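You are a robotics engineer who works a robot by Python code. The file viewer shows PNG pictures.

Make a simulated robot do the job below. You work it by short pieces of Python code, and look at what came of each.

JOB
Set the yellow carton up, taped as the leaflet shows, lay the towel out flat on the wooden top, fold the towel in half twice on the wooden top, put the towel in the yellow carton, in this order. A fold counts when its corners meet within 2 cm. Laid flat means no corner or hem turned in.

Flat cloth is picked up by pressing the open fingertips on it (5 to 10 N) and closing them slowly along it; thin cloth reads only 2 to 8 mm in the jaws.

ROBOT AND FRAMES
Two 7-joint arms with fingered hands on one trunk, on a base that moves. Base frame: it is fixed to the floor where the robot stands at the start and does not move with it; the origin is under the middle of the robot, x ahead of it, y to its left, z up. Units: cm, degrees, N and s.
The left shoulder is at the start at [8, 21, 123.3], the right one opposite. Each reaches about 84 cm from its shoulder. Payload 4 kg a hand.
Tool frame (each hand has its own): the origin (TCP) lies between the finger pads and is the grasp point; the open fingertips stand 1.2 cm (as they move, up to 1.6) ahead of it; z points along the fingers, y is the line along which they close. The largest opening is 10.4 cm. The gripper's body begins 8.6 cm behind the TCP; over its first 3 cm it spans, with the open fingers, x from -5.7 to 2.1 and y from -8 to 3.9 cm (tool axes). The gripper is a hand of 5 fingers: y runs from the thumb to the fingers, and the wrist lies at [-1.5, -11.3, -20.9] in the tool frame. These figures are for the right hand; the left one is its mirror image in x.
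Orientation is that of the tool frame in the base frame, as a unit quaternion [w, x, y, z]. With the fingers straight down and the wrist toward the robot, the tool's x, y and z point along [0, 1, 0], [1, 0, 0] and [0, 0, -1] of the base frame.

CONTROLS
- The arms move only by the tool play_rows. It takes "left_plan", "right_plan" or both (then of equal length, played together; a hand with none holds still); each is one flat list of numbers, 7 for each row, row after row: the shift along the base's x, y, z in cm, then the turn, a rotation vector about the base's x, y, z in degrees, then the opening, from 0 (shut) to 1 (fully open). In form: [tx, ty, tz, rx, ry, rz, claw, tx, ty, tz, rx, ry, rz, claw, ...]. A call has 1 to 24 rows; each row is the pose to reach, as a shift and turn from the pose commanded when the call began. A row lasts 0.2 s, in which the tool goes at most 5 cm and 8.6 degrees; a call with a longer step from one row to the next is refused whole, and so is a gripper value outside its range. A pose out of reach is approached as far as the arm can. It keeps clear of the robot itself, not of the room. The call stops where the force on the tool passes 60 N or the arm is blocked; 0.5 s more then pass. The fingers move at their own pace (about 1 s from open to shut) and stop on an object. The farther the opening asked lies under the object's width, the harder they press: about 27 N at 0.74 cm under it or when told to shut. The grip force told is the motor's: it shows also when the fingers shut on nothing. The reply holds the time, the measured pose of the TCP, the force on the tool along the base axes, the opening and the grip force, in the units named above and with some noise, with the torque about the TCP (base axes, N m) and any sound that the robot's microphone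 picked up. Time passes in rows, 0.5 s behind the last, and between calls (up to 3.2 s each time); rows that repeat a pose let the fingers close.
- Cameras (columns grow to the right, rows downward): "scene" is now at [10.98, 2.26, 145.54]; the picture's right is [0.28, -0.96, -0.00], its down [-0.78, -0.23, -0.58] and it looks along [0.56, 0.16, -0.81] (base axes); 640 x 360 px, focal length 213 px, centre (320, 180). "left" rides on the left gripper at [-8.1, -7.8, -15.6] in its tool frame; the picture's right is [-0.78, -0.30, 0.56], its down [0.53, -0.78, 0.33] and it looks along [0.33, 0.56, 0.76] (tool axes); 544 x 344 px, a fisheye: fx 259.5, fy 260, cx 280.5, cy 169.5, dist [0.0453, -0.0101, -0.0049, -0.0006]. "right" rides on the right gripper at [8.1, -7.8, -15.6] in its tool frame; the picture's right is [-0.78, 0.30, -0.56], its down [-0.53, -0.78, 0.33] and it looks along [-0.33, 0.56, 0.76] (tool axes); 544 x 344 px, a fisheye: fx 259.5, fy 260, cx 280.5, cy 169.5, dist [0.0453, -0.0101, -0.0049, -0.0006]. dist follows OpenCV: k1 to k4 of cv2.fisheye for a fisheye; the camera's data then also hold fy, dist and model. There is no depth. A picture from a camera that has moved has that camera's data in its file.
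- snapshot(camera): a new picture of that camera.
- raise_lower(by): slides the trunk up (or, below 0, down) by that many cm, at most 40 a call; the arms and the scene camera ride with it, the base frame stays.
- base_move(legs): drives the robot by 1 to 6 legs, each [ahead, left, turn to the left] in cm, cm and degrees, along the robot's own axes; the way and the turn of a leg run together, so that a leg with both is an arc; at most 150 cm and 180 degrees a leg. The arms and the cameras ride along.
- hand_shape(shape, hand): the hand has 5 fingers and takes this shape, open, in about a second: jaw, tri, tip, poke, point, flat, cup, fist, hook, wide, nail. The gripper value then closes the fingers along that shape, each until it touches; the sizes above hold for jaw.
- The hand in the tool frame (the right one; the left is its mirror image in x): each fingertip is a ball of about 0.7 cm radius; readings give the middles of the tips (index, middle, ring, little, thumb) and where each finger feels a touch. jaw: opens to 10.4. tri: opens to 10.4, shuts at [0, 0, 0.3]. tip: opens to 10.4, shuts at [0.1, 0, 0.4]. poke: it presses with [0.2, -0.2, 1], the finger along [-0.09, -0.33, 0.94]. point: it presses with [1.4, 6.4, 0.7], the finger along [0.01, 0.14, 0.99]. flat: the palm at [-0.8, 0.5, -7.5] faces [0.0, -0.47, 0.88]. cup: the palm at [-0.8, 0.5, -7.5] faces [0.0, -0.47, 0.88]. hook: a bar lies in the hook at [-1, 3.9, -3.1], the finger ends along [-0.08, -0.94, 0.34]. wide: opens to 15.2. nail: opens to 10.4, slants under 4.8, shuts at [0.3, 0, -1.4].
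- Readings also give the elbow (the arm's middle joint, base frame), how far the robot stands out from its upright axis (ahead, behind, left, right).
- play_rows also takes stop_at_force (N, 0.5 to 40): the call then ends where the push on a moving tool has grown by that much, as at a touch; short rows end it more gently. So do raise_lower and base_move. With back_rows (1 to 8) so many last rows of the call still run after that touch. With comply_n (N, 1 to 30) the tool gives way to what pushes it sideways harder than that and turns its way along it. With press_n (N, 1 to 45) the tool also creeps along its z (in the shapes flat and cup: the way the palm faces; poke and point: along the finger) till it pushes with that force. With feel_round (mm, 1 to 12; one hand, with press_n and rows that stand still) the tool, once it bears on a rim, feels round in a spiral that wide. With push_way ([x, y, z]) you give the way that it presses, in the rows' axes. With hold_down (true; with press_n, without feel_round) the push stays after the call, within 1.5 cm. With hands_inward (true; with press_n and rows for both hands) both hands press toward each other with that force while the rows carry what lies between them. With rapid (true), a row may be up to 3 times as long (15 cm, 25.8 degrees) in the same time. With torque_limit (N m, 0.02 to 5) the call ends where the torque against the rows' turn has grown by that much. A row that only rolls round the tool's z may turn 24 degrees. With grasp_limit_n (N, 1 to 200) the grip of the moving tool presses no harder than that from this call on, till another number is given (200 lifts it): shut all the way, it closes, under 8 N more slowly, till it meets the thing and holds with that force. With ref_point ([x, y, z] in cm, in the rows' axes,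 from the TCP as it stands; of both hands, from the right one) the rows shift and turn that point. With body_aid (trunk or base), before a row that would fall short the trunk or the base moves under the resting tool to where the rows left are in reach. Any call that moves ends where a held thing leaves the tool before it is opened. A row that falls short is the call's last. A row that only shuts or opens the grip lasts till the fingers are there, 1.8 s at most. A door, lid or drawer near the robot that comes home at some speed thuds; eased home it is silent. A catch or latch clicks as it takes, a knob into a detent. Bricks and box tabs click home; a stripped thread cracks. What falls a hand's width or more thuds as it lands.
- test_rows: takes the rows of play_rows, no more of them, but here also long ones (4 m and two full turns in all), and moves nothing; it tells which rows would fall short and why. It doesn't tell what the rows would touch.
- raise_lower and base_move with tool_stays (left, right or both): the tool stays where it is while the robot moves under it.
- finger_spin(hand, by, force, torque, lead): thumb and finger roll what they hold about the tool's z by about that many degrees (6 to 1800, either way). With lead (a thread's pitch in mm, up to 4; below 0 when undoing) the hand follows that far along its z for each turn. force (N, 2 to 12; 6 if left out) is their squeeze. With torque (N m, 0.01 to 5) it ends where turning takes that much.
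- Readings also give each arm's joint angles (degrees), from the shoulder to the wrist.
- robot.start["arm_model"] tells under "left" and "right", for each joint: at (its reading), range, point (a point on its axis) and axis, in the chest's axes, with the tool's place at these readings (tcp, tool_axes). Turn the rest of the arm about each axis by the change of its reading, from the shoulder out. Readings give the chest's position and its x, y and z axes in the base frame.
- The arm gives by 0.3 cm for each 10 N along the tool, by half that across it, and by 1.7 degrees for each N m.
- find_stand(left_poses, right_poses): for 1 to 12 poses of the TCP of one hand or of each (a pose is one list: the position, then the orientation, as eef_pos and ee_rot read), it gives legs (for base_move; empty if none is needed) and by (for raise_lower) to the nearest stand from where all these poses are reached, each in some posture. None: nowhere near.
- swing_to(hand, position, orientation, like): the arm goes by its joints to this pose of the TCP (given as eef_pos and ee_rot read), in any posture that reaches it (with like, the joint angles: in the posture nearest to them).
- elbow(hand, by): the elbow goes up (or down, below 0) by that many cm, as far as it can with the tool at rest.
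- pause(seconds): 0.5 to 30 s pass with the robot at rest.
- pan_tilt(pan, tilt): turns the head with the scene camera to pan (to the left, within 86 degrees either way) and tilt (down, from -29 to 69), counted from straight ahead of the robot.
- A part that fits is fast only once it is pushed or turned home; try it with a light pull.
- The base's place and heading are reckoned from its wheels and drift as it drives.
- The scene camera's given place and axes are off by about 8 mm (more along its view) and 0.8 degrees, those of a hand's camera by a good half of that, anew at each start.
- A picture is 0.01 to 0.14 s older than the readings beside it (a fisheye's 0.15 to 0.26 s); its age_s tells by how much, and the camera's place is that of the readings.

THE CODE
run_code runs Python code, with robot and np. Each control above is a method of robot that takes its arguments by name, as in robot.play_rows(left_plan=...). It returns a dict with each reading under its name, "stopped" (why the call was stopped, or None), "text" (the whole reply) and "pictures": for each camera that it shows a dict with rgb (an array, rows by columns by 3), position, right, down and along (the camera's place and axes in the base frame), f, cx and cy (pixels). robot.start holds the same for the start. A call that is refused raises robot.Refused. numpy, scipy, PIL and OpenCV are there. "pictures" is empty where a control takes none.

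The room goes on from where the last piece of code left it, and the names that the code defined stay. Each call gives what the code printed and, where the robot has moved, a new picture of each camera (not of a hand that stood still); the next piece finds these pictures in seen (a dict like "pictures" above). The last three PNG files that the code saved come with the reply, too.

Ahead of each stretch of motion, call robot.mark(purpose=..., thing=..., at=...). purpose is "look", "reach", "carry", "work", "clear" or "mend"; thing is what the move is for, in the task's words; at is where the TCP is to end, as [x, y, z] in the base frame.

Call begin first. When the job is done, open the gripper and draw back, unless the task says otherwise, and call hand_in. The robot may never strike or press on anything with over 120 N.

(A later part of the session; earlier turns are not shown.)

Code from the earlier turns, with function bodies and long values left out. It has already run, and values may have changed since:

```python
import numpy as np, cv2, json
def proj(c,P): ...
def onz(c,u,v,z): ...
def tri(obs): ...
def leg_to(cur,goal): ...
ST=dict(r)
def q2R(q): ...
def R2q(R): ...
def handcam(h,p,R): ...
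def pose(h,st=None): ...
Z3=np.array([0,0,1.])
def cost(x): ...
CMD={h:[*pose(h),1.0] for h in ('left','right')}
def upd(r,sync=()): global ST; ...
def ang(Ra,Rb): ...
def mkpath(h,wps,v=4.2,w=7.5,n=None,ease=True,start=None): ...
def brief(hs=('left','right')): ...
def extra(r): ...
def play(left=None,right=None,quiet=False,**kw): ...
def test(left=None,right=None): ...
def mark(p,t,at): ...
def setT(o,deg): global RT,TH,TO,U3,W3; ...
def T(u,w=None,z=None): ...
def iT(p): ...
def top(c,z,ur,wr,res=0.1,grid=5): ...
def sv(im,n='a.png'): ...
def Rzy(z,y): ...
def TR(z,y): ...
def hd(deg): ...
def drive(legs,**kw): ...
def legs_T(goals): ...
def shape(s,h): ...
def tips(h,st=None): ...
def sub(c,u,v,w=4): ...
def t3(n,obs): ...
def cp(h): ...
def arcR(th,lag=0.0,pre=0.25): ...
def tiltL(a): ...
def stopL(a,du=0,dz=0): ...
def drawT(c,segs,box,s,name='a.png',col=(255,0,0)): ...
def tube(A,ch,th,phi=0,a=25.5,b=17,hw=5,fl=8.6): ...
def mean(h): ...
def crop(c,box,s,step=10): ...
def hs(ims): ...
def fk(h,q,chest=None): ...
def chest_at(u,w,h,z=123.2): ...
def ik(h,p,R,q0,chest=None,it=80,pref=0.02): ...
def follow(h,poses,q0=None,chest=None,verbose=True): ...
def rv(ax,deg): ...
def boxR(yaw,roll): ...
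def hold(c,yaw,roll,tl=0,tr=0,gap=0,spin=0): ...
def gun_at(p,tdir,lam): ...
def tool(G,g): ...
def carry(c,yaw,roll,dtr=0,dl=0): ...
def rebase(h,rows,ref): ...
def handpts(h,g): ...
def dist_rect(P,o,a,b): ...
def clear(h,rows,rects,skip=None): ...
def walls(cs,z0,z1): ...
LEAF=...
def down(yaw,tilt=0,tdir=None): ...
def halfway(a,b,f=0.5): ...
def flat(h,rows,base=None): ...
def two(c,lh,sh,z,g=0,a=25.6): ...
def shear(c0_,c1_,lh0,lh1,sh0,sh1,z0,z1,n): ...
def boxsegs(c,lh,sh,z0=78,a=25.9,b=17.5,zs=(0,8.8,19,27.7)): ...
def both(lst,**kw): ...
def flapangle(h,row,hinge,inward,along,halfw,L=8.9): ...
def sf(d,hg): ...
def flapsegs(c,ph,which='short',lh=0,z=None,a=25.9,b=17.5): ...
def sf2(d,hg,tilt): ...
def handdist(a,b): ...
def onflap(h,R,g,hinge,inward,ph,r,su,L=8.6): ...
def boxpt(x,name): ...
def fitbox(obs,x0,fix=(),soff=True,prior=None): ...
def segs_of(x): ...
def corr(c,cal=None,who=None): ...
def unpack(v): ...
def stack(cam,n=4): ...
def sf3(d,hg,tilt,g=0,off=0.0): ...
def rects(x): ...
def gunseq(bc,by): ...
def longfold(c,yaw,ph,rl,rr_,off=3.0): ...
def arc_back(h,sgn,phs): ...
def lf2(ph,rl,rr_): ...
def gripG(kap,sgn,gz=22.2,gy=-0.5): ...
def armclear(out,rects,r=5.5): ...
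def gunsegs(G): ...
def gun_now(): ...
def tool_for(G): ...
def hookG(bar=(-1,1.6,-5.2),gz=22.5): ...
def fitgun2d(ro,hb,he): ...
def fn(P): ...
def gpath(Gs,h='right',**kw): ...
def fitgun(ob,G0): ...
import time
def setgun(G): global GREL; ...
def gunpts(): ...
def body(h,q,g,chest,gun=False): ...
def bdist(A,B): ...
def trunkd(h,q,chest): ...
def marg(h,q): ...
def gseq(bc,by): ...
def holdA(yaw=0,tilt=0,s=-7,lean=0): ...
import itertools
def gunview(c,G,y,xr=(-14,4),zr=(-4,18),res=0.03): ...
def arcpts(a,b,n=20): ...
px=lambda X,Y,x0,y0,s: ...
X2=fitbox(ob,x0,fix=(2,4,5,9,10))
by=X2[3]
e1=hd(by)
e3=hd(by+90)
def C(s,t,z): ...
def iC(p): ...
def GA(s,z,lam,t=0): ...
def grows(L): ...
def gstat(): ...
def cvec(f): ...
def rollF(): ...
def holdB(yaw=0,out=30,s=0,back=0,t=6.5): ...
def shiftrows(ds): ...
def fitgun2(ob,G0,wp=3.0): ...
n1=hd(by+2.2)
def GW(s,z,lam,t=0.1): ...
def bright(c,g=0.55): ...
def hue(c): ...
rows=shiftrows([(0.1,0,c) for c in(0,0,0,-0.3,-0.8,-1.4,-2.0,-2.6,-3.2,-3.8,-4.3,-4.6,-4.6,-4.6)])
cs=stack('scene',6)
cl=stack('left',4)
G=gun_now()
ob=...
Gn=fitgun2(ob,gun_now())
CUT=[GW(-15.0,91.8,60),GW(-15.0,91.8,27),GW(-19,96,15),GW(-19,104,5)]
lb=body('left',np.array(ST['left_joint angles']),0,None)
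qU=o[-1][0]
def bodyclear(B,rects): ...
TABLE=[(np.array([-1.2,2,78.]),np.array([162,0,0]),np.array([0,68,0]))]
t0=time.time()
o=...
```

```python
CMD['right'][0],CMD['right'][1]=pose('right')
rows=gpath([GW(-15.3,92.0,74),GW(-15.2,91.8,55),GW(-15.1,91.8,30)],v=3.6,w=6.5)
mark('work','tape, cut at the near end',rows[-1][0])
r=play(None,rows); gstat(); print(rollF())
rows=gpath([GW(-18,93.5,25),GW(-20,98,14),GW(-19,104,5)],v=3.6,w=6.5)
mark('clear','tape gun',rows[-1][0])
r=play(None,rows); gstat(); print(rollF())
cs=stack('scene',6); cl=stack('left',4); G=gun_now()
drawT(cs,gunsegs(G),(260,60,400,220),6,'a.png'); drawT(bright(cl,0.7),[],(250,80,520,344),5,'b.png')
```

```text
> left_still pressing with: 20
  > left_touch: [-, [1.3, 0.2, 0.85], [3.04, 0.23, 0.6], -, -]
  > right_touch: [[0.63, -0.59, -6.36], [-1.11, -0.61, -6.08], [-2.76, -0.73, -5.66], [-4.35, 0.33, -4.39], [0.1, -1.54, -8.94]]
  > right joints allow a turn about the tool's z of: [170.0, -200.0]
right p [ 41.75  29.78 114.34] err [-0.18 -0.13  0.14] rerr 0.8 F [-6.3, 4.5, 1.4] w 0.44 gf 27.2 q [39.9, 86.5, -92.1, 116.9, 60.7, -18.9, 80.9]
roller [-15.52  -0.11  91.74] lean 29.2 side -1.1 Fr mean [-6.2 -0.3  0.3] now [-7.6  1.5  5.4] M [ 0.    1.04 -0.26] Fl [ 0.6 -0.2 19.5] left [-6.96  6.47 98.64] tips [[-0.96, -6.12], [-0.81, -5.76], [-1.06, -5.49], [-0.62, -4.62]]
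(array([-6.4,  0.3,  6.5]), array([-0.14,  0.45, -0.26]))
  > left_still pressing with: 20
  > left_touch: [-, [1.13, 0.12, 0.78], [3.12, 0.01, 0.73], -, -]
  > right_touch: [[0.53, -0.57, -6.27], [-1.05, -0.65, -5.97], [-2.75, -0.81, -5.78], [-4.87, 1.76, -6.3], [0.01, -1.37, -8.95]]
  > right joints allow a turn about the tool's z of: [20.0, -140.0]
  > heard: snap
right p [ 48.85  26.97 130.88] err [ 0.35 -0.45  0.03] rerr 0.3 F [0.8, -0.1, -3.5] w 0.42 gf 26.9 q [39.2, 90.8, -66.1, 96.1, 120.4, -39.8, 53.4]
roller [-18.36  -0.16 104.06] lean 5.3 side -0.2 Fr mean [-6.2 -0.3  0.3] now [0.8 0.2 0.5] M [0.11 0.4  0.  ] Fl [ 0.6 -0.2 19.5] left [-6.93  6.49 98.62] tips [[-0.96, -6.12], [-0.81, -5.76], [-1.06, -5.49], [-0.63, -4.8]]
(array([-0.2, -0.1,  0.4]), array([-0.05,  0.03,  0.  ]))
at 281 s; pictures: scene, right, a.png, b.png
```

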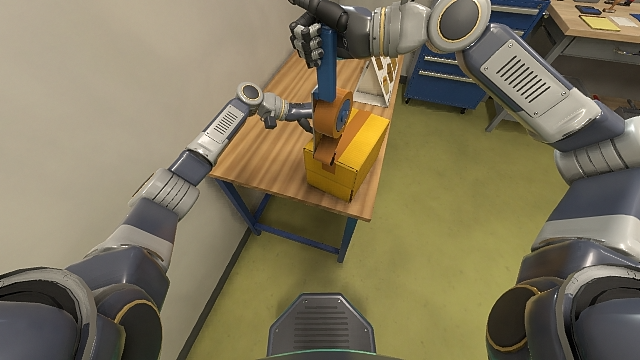

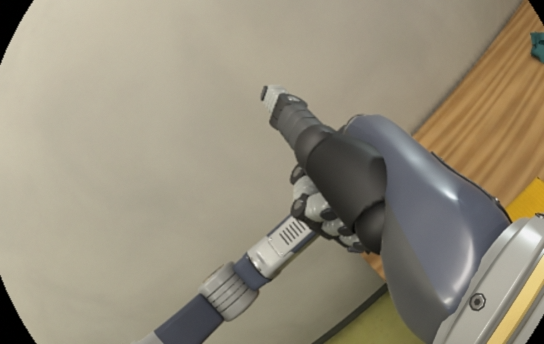

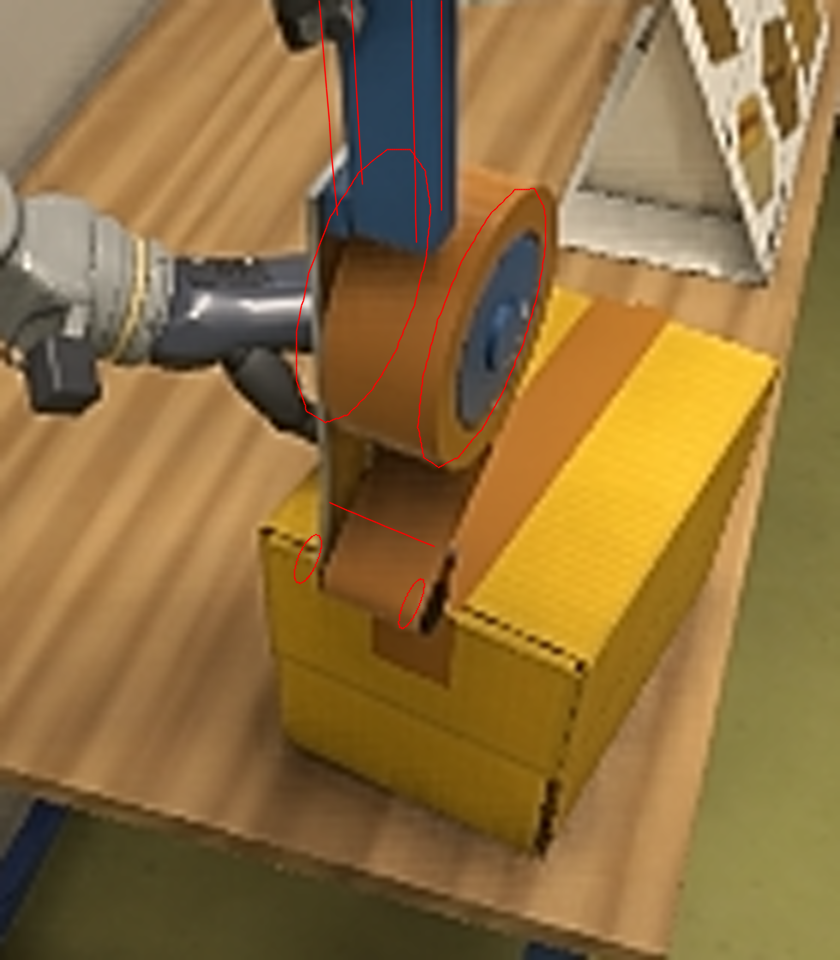

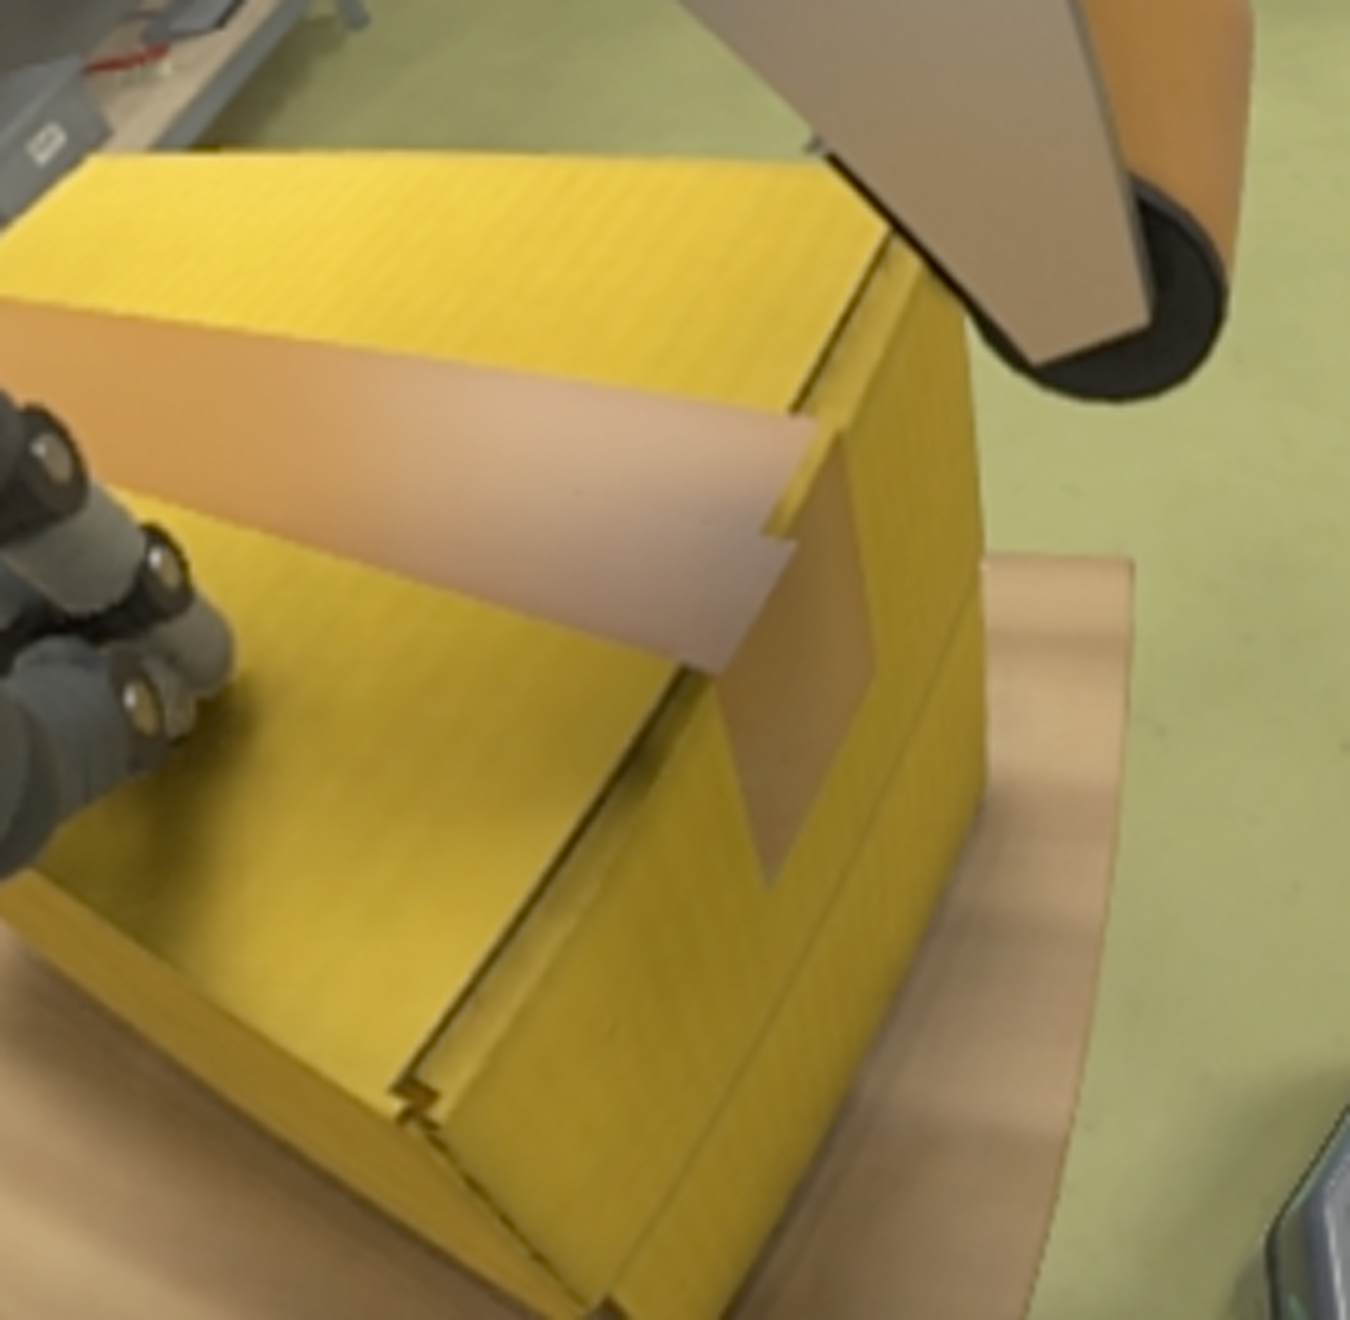

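```python
ob=[(cs,(0,2.6,0),px(434,607,260,60,6),0.7),(cs,(-6.26,2.6,10),px(497,330,260,60,6),1.0),(cl,(0,-2.6,0),px(1092,288,250,80,5),0.3)]
Gn=fitgun2(ob,gun_now()); print(iC(Gn[0]),np.array([Gn[1].as_matrix().T@v for v in(e1,e3,Z3)]).T.round(2)); setgun(Gn)
CMD['left'][0],CMD['left'][1]=pose('left'); p0,R0,_=CMD['left']
RL=down(4,0)
Ll=mkpath('left',[(p0+RT.apply(1.5*e3)+[0,0,3.5],R0,0.1),(T(-7.5,43.4,107),RL,1.0)])
ol=follow('left',[x[:2] for x in Ll],verbose=False); rb=body('right',np.array(ST['right_joint angles']),0,None,True)
print([float(round(bdist(rb,body('left',o[0],x[2],None)),1)) for o,x in zip(ol,Ll)],max(o[1] for o in ol),ol[-1][0].round(0))
A=arcpts((-45.75,5.8,-72),(36,-46,0)); print(np.linalg.norm(A[:,:2]-[2,7],axis=1).round(0))
for lam in(-55,):
  FW=[GW(17,104,-20),GW(16,92,lam),GW(14.3,92,lam),GW(14.3,97.5,lam),GW(12,98.9,lam+15)]
  for u,w,h in((36,-46,0),(32,-44,-10),(36,-42,-15),(30,-46,0),(40,-44,-5)):
    ch=chest_at(u,w,h,123.5)
    o=follow('right',[tool_for(g) for g in FW],chest=ch,verbose=False)
    l=follow('left',[(T(C(-3,0,98.8)),down(by+90,0))],q0=ol[-1][0],chest=ch,verbose=False)
    print(lam,(u,w,h),'err %.1f'%max(max(x[1],x[2]/3) for x in o),'marg',round(min(marg('right',x[0]) for x in o)),'leaf',min(bodyclear(body('right',x[0],0,ch,True),LEAF) for x in o),[int(x[0][5]) for x in o],o[2][0].round(0),'L %.1f'%l[0][1],l[0][0].round(0),min(bdist(body('right',x[0],0,ch,True),body('left',l[0][0],1,ch)) for x in o).round(1))
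```

```text
delta [-0.01  0.01 -0.11  1.75  0.59  1.81] res [[-0.1, -0.2], [-0.2, 0.2], [-0.1, -0.3]]
[-18.04  -1.02 103.95] [[-0.99 -0.07 -0.1 ]
 [ 0.07 -1.    0.03]
 [-0.1   0.03  0.99]]
[6.4, 6.6, 7.0, 7.9, 9.0, 10.2, 10.6, 11.1, 11.7, 12.4, 12.7] 0.0014880774198648135 [ 66.  76. -70. 111.  67. -80.  26.]
[48. 46. 44. 43. 42. 42. 41. 41. 42. 43. 44. 45. 47. 49. 51. 53. 55. 58. 60. 63.]
-55 (36, -46, 0) err 0.0 marg 21 leaf 3.0 [-73, -8, -8, -19, -42] [ 11.   3. -14. 102.   5.  -9. 132.] L 0.0 [ 43.  73. -76.  75.  60. -63.  16.] 13.0
-55 (32, -44, -10) err 0.0 marg 22 leaf 3.0 [-68, -7, -8, -19, -41] [ 37.   9. -49.  98.  11.  -8. 133.] L 0.0 [ 58.  70. -78.  90.  55. -68.  26.] 13.0
-55 (36, -42, -15) err 0.0 marg 20 leaf 3.0 [-72, -8, -8, -19, -38] [-35.   7.  17.  98.   5.  -9. 130.] L 0.0 [ 75.  67. -78.  98.  57. -69.  19.] 13.0
-55 (30, -46, 0) err 0.0 marg 24 leaf 3.0 [-67, -7, -8, -19, -41] [ 75.  11. -74. 101.  33.  -8. 115.] L 0.0 [ 35.  74. -77.  76.  56. -64.  25.] 13.0
-55 (40, -44, -5) err 0.0 marg 13 leaf 3.0 [-77, -9, -8, -19, -35] [-77.   9.  66. 101.  -8.  -8. 137.] L 0.0 [ 58.  71. -76.  83.  61. -65.  12.] 13.0
at 281 s; pictures: none, as the robot has not moved
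```

```python
FW=[GW(17,104,-10),GW(17,100,-30),GW(16,92,-55),GW(14.3,92,-55),GW(14.3,97.5,-55),GW(12,98.9,-45)]
for u,w,h,z in((50,-44,0,123.5),(55,-42,10,123.5),(58,-38,20,123.5),(64,-38,25,123.5),(50,-42,10,133),(58,-38,20,133),(70,-34,35,123.5),(36,-46,0,138)):
    ch=chest_at(u,w,h,z)
    o=follow('right',[tool_for(g) for g in FW],chest=ch,verbose=False)
    l=follow('left',[(T(C(-3,0,98.8)),down(by+90,0))],q0=ol[-1][0],chest=ch,verbose=False)
    print((u,w,h,z),'err %.1f'%max(max(x[1],x[2]/3) for x in o),'marg',round(min(marg('right',x[0]) for x in o)),'leaf',[float(bodyclear(body('right',x[0],0,ch,True),LEAF)) for x in o],[int(x[0][5]) for x in o],o[3][0].round(0),'elb',iT(o[3][3][3]).round(0),'L %.1f'%l[0][1],l[0][0].round(0))
```

```text
(50, -44, 0, 123.5) err 0.0 marg 8 leaf [16.8, 13.2, 3.0, 3.0, 5.9, 11.8] [-86, -71, -4, -1, -14, -24] [-95.  29.  87.  98. -45.  -2. 153.] elb [ 57. -40.  97.] L 0.0 [ 57.  72. -72.  70.  71. -63.  -7.]
(55, -42, 10, 123.5) err 0.0 marg 2 leaf [16.2, 13.2, 3.0, 3.0, 5.9, 11.8] [-96, -81, 4, 6, -5, -14] [-102.   42.  104.  103.  -49.    7.  145.] elb [ 56. -40. 102.] L 0.0 [ 45.  74. -70.  60.  76. -62. -16.]
(58, -38, 20, 123.5) err 0.0 marg 0 leaf [10.7, 11.6, 3.0, 3.0, 5.9, 11.8] [-108, -90, 18, 19, 6, 0] [-105.   58.  120.  110.  -58.   20.  145.] elb [ 55. -40. 109.] L 0.0 [ 36.  75. -70.  55.  79. -62. -21.]
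(64, -38, 25, 123.5) err 0.0 marg 7 leaf [11.2, 10.9, 3.0, 3.0, 5.9, 11.8] [-107, -93, 31, 31, 23, 21] [-95.  72. 123. 104. -62.  32. 138.] elb [ 56. -38. 115.] L 0.0 [ 25.  78. -65.  34.  85. -63. -38.]
(50, -42, 10, 133) err 0.0 marg 0 leaf [16.8, 13.2, 3.0, 3.0, 5.9, 11.8] [-89, -61, 21, 19, 10, -5] [-107.   32.  119.   92.  -37.   19.  145.] elb [ 55. -40. 108.] L 0.0 [ 43.  64. -77.  61.  68. -52. -11.]
(58, -38, 20, 133) err 0.0 marg 3 leaf [14.3, 13.2, 3.0, 3.0, 5.9, 11.8] [-99, -76, 38, 38, 29, 21] [-97.  56. 132.  94. -57.  38. 146.] elb [ 53. -36. 117.] L 0.0 [ 34.  66. -73.  50.  78. -53. -28.]
(70, -34, 35, 123.5) err 0.0 marg 2 leaf [8.6, 8.3, 3.0, 3.0, 5.9, 11.8] [-112, -99, 43, 42, 37, 36] [-92.  81. 130. 103. -54.  43. 125.] elb [ 60. -35. 120.] L 0.0 [  5.  86. -50.   2.  81. -66. -61.]
(36, -46, 0, 138) err 0.0 marg 22 leaf [16.8, 13.2, 3.0, 3.0, 5.9, 11.8] [-64, -29, 20, 19, 9, -5] [ 12.   1. -15.  76.  -3.  20. 140.] elb [ 57. -40. 108.] L 0.0 [ 41.  59. -83.  65.  51. -47.  13.]
at 281 s; pictures: none, as the robot has not moved
```

```python
mark('clear','yellow carton',Ll[-1][0]); r=play(Ll,None)
mark('mend','tape on the far end wall of the yellow carton',T(32,-1,131))
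A=arcpts((-45.75,5.8,-72),(24,-48,-10)); print(np.linalg.norm(A[:,:2]-[2,7],axis=1).min())
r=drive(legs_T([(24,-48,-10)])); brief()
cs=stack('scene',8); cl=stack('left',4); cr=stack('right',4); G=gun_now()
drawT(cs,gunsegs(G)+segs_of(X2),(200,20,400,220),6,'a.png'); drawT(cl,gunsegs(G)+segs_of(X2),(0,0,544,344),3,'b.png')
```

```text
> right_touch: [[0.54, -0.65, -6.29], [-1.12, -0.58, -6.0], [-2.66, -0.75, -5.85], [-4.91, 1.68, -6.31], [-0.01, -1.49, -9.02]]
  > left joints allow a turn about the tool's z of: [180.0, -150.0]
left p [ 48.56  44.85 105.82] err [-0.01  0.01 -1.18] rerr 1.5 F [-0.2, 1.5, 0.4] w 9.5 gf 0.1 q [66.7, 76.0, -72.4, 112.2, 66.8, -78.6, 27.5]
41.783515679923596
  > right_touch: [[0.44, -0.61, -6.38], [-1.14, -0.61, -5.91], [-2.68, -0.7, -5.78], [-4.85, 1.64, -6.33], [0.03, -1.34, -9.02]]
  > cut short: leg 1
None [62.1, -50.39, 68.6] [ 22.2  -48.09   0.  ]
left p [ 57.6    2.96 105.83] err [0. 0. 0.] rerr 0.0 F [-0.5, -0.1, -0.3] w 9.5 gf 0.0 q [66.5, 76.2, -72.5, 112.2, 66.8, -78.9, 27.5]
right p [ 73.34  -5.19 130.74] err [0. 0. 0.] rerr 0.0 F [0.7, -0.3, -3.8] w 0.42 gf 26.6 q [39.4, 90.7, -66.2, 96.3, 120.6, -39.7, 53.6]
at 292 s; pictures: scene, right, left, a.png, b.png
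```

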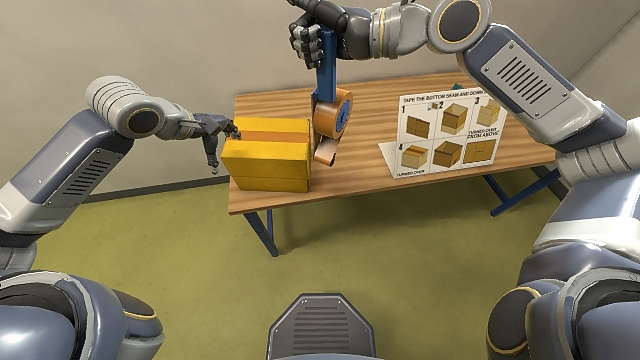

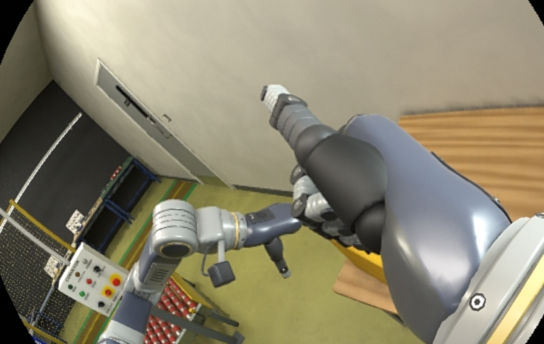

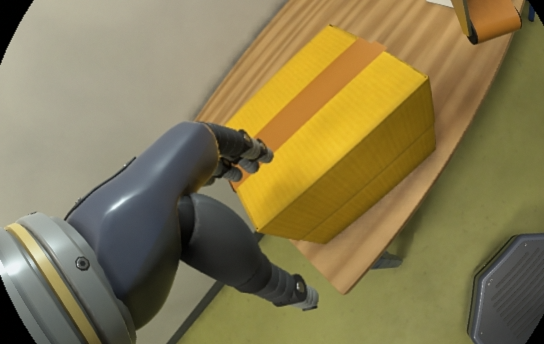

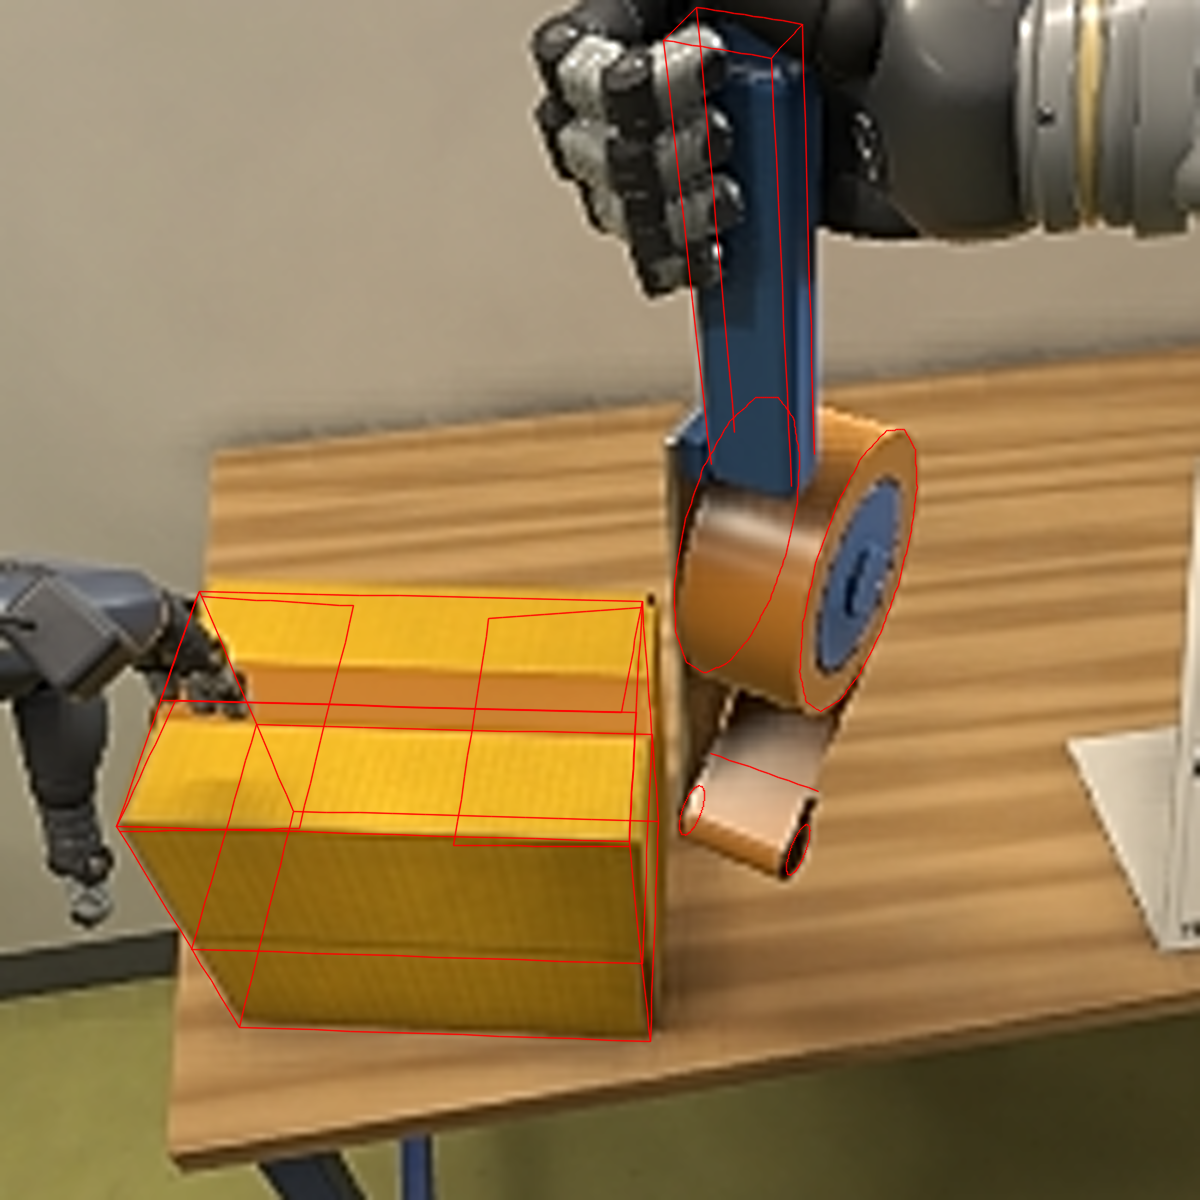

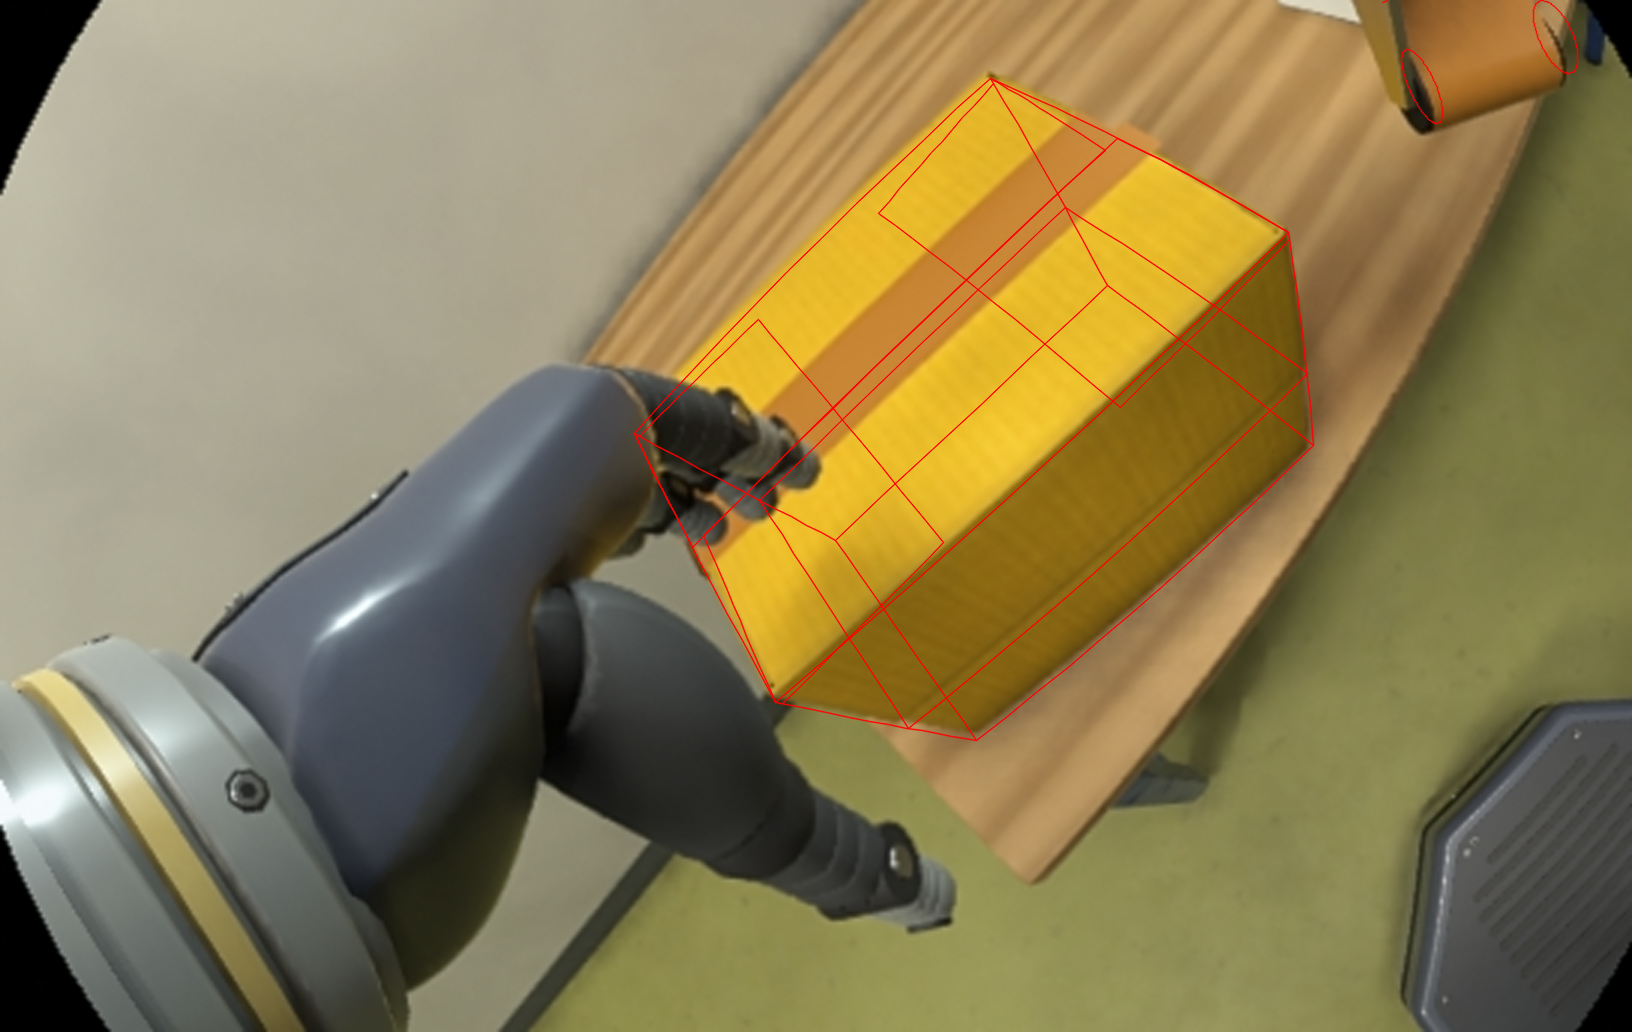

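```python
ob=[(cs,('hinge',-1,-1),px(122,822,200,20,6)),(cs,('hinge',1,-1),px(640,838,200,20,6)),(cs,('hinge',1,1),px(652,598,200,20,6)),(cs,('foot',1,-1),px(655,1036,200,20,6)),(cs,('foot',-1,-1),px(243,1022,200,20,6)),
(cl,('hinge',1,1),px(990,75,0,0,3)),(cl,('hinge',1,-1),px(1283,232,0,0,3)),(cl,('hinge',-1,-1),px(772,692,0,0,3)),(cl,('foot',-1,-1),px(972,735,0,0,3)),(cl,('foot',1,-1),px(1308,445,0,0,3))]
X3=fitbox(ob,X2,fix=(2,4,5,6,7,8,9,10))
for c,uv in((cl,px(1070,118,0,0,3)),(cl,px(1160,148,0,0,3)),(cs,px(648,676,200,20,6)),(cs,px(643,737,200,20,6))): print(iC(iT(onz(c,*uv,97.75))).round(2))
sv(hs([crop(bright(cs),(298,112,322,198),12),crop(hue(cs),(298,112,322,198),12)]),'a.png')
print(proj(cs,T(C(13.6,0,95))))
print(ST['left_fingertips'])
```

```text
fit [ 17.5  16.5  78.  -14.8   0.    0.   92.5  90.   90.   90.   90. ] soff [-0.83  0.01] rms 0.6
[12.47  2.43 97.75]
[13.32 -2.36 97.75]
[13.46  2.39 97.75]
[13.55 -2.19 97.75]
[307.83 143.44]
[[-0.59, 5.82, 0.27], [1.09, 5.96, 0.29], [2.8, 5.94, 0.01], [4.28, 5.76, -1.92], [0.07, -5.87, 0.15]]
at 292 s; pictures: a.png
```

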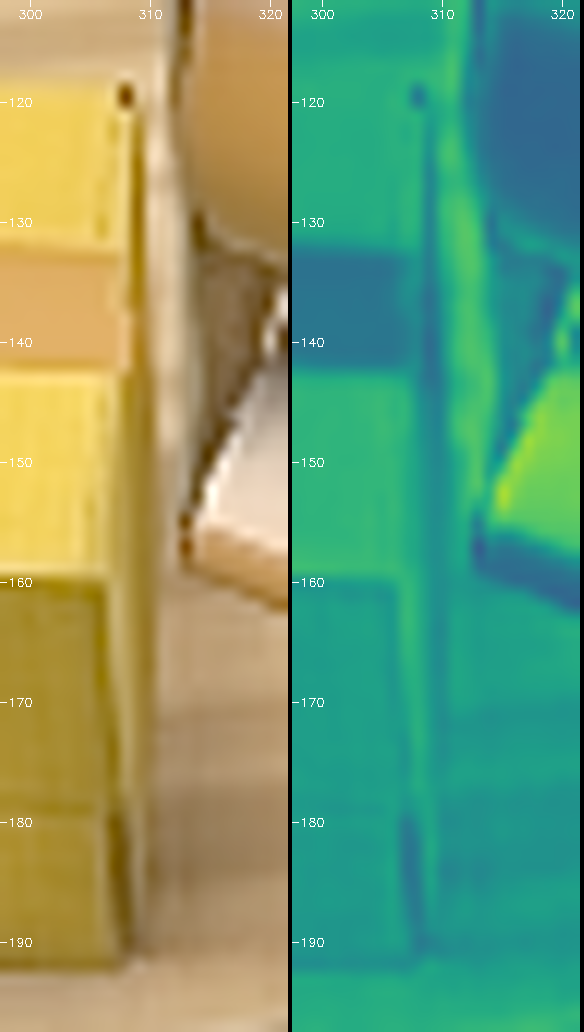

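```python
X2=X3; c0=np.array([X3[0],X3[1],0]); by=X3[3]; bc=c0.copy(); e1=hd(by); e3=hd(by+90); n1=hd(by+2.3)
CMD['right'][0],CMD['right'][1]=pose('right')
Rr=gpath([GW(17.5,103,-10,-1),GW(17.2,98.5,-32),GW(16.2,92.6,-54)],v=4.2,w=7.5)
RH=down(by+90,0); pH=T(C(-3,0,98.8))
Ll=mkpath('left',[(pH+[0,0,4]+RT.apply(-3*e1-3*e3),RH,1.0),(pH+[0,0,0.7],RH,1.0)],n=min(len(Rr),12))
o=follow('right',[x[:2] for x in Rr],verbose=False); print(len(Rr),[float(bodyclear(body('right',x[0],0,None,True),LEAF)) for x in o]); print([x[0].round(0).tolist() for x in o[::4]],o[-1][0].round(0))
BOX=[(C(-13.2,-9.1,97.7),26.4*e1,18.2*e3),(C(13.2,-9.1,78),18.2*e3,19.7*Z3)]
print([float(bodyclear(body('right',x[0],0,None,True),BOX)) for x in o]); print(clear('left',Ll,BOX))
more=gpath([GW(13.5,92.6,-54),GW(13.5,97.5,-54),GW(11.5,98.9,-48)],start=Rr[-1],v=3)
test(Ll,Rr+more[:24-len(Rr)] if len(Rr)<24 else Rr)
```

```text
17 [24.5, 23.1, 21.8, 20.7, 19.8, 19.0, 18.2, 17.6, 17.0, 16.1, 14.7, 13.5, 12.5, 9.7, 6.6, 4.2, 3.3]
[[40.0, 90.0, -66.0, 96.0, 116.0, -38.0, 58.0], [45.0, 95.0, -75.0, 102.0, 64.0, -25.0, 118.0], [29.0, 76.0, -60.0, 100.0, 23.0, -57.0, 138.0], [36.0, 43.0, -48.0, 100.0, 18.0, -36.0, 132.0], [56.0, 32.0, -67.0, 87.0, 51.0, -4.0, 114.0]] [ 56.  32. -67.  87.  51.  -4. 114.]
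[7.1, 6.7, 6.5, 6.4, 6.3, 6.1, 6.0, 5.8, 5.7, 5.0, 3.7, 3.0, 2.6, 2.1, 1.8, 1.7, 1.7]
[6.7 6.3 5.9 5.5 5.1 4.7 4.4 4.  3.  2.1 1.1 0.6]
every row is in reach
left fingertips at the last pose, as now bent (base frame): [[68.8, 20.4, 99.3], [67.3, 21.2, 99.2], [65.7, 21.9, 99.5], [64.3, 22.4, 101.4], [63.3, 10.0, 99.3]]
right fingertips at the last pose, as now bent (base frame): [[100.3, 0.4, 117.1], [99.1, 1.0, 115.9], [97.9, 1.3, 114.9], [96.8, 2.3, 113.7], [106.2, 4.7, 118.5]]
at 294 s; pictures: scene
```

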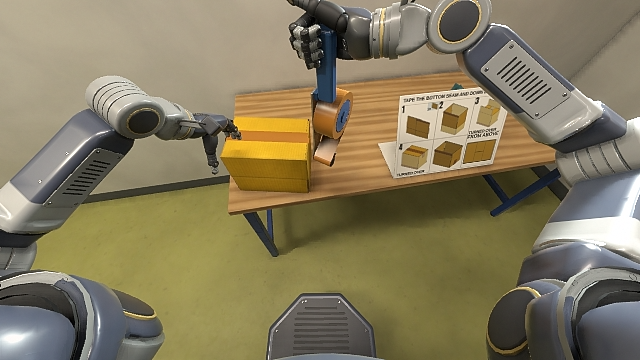

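```python
B=body('right',o[-1][0],0,None,True); P=np.array([iT(p) for p in B[:,:3]]); d=np.min([dist_rect(P,*r_) for r_ in LEAF],0)-B[:,3]; print([(int(i),P[i].round(0).tolist(),round(float(d[i]),1)) for i in np.argsort(d)[:4]])
Rr=gpath([GW(17.5,103,-10,-1),GW(17.2,98.5,-32),GW(16.8,95.5,-44)],v=4.2,w=7.5)
mark('mend','tape on the far end wall of the yellow carton',Rr[-1][0])
r=play(Ll,Rr); gstat()
cs=stack('scene',8); cl=stack('left',4); cr=stack('right',4); G=gun_now()
drawT(cs,gunsegs(G),(200,20,520,230),5,'a.png'); drawT(cl,gunsegs(G)[:16],(0,0,544,344),3,'b.png'); drawT(cr,segs_of(X2),(0,0,544,344),3,'c.png')
```

```text
[(4, [56.0, 11.0, 106.0], 3.3), (5, [62.0, 13.0, 108.0], 3.8), (30, [56.0, 7.0, 105.0], 8.3), (0, [58.0, 3.0, 104.0], 8.4)]
  > right_touch: [[0.54, -0.61, -6.28], [-1.1, -0.46, -5.98], [-2.65, -0.67, -5.85], [-4.8, 1.68, -6.37], [-0.08, -1.41, -9.03]]
  > left joints allow a turn about the tool's z of: [100.0, -120.0]
  > right joints allow a turn about the tool's z of: [150.0, -360.0]
left p [65.96 15.41 99.38] err [ 0.1   0.08 -0.12] rerr 0.3 F [-0.3, -0.4, -0.5] w 9.5 gf 0.0 q [42.1, 74.2, -77.8, 81.6, 51.7, -68.2, 35.1]
right p [101.69   4.4  116.83] err [-0.15 -0.13  0.15] rerr 0.6 F [-0.1, 0.3, -3.8] w 0.4 gf 26.7 q [29.1, 25.9, -29.4, 97.5, 36.3, -28.1, 107.0]
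roller [16.8  -0.03 95.58] lean -43.7 side 1.5 Fr mean [-6.2 -0.4  0.3] now [-0.2  0.2  0.2] M [ 0.2  -0.22 -0.03] Fl [ 0.6 -0.2 19.5] left [-2.95  0.12 99.38] tips [[-0.96, -6.12], [-0.91, -5.65], [-0.96, -5.63], [-0.55, -5.01]]
at 302 s; pictures: scene, right, left, a.png, b.png, c.png
```

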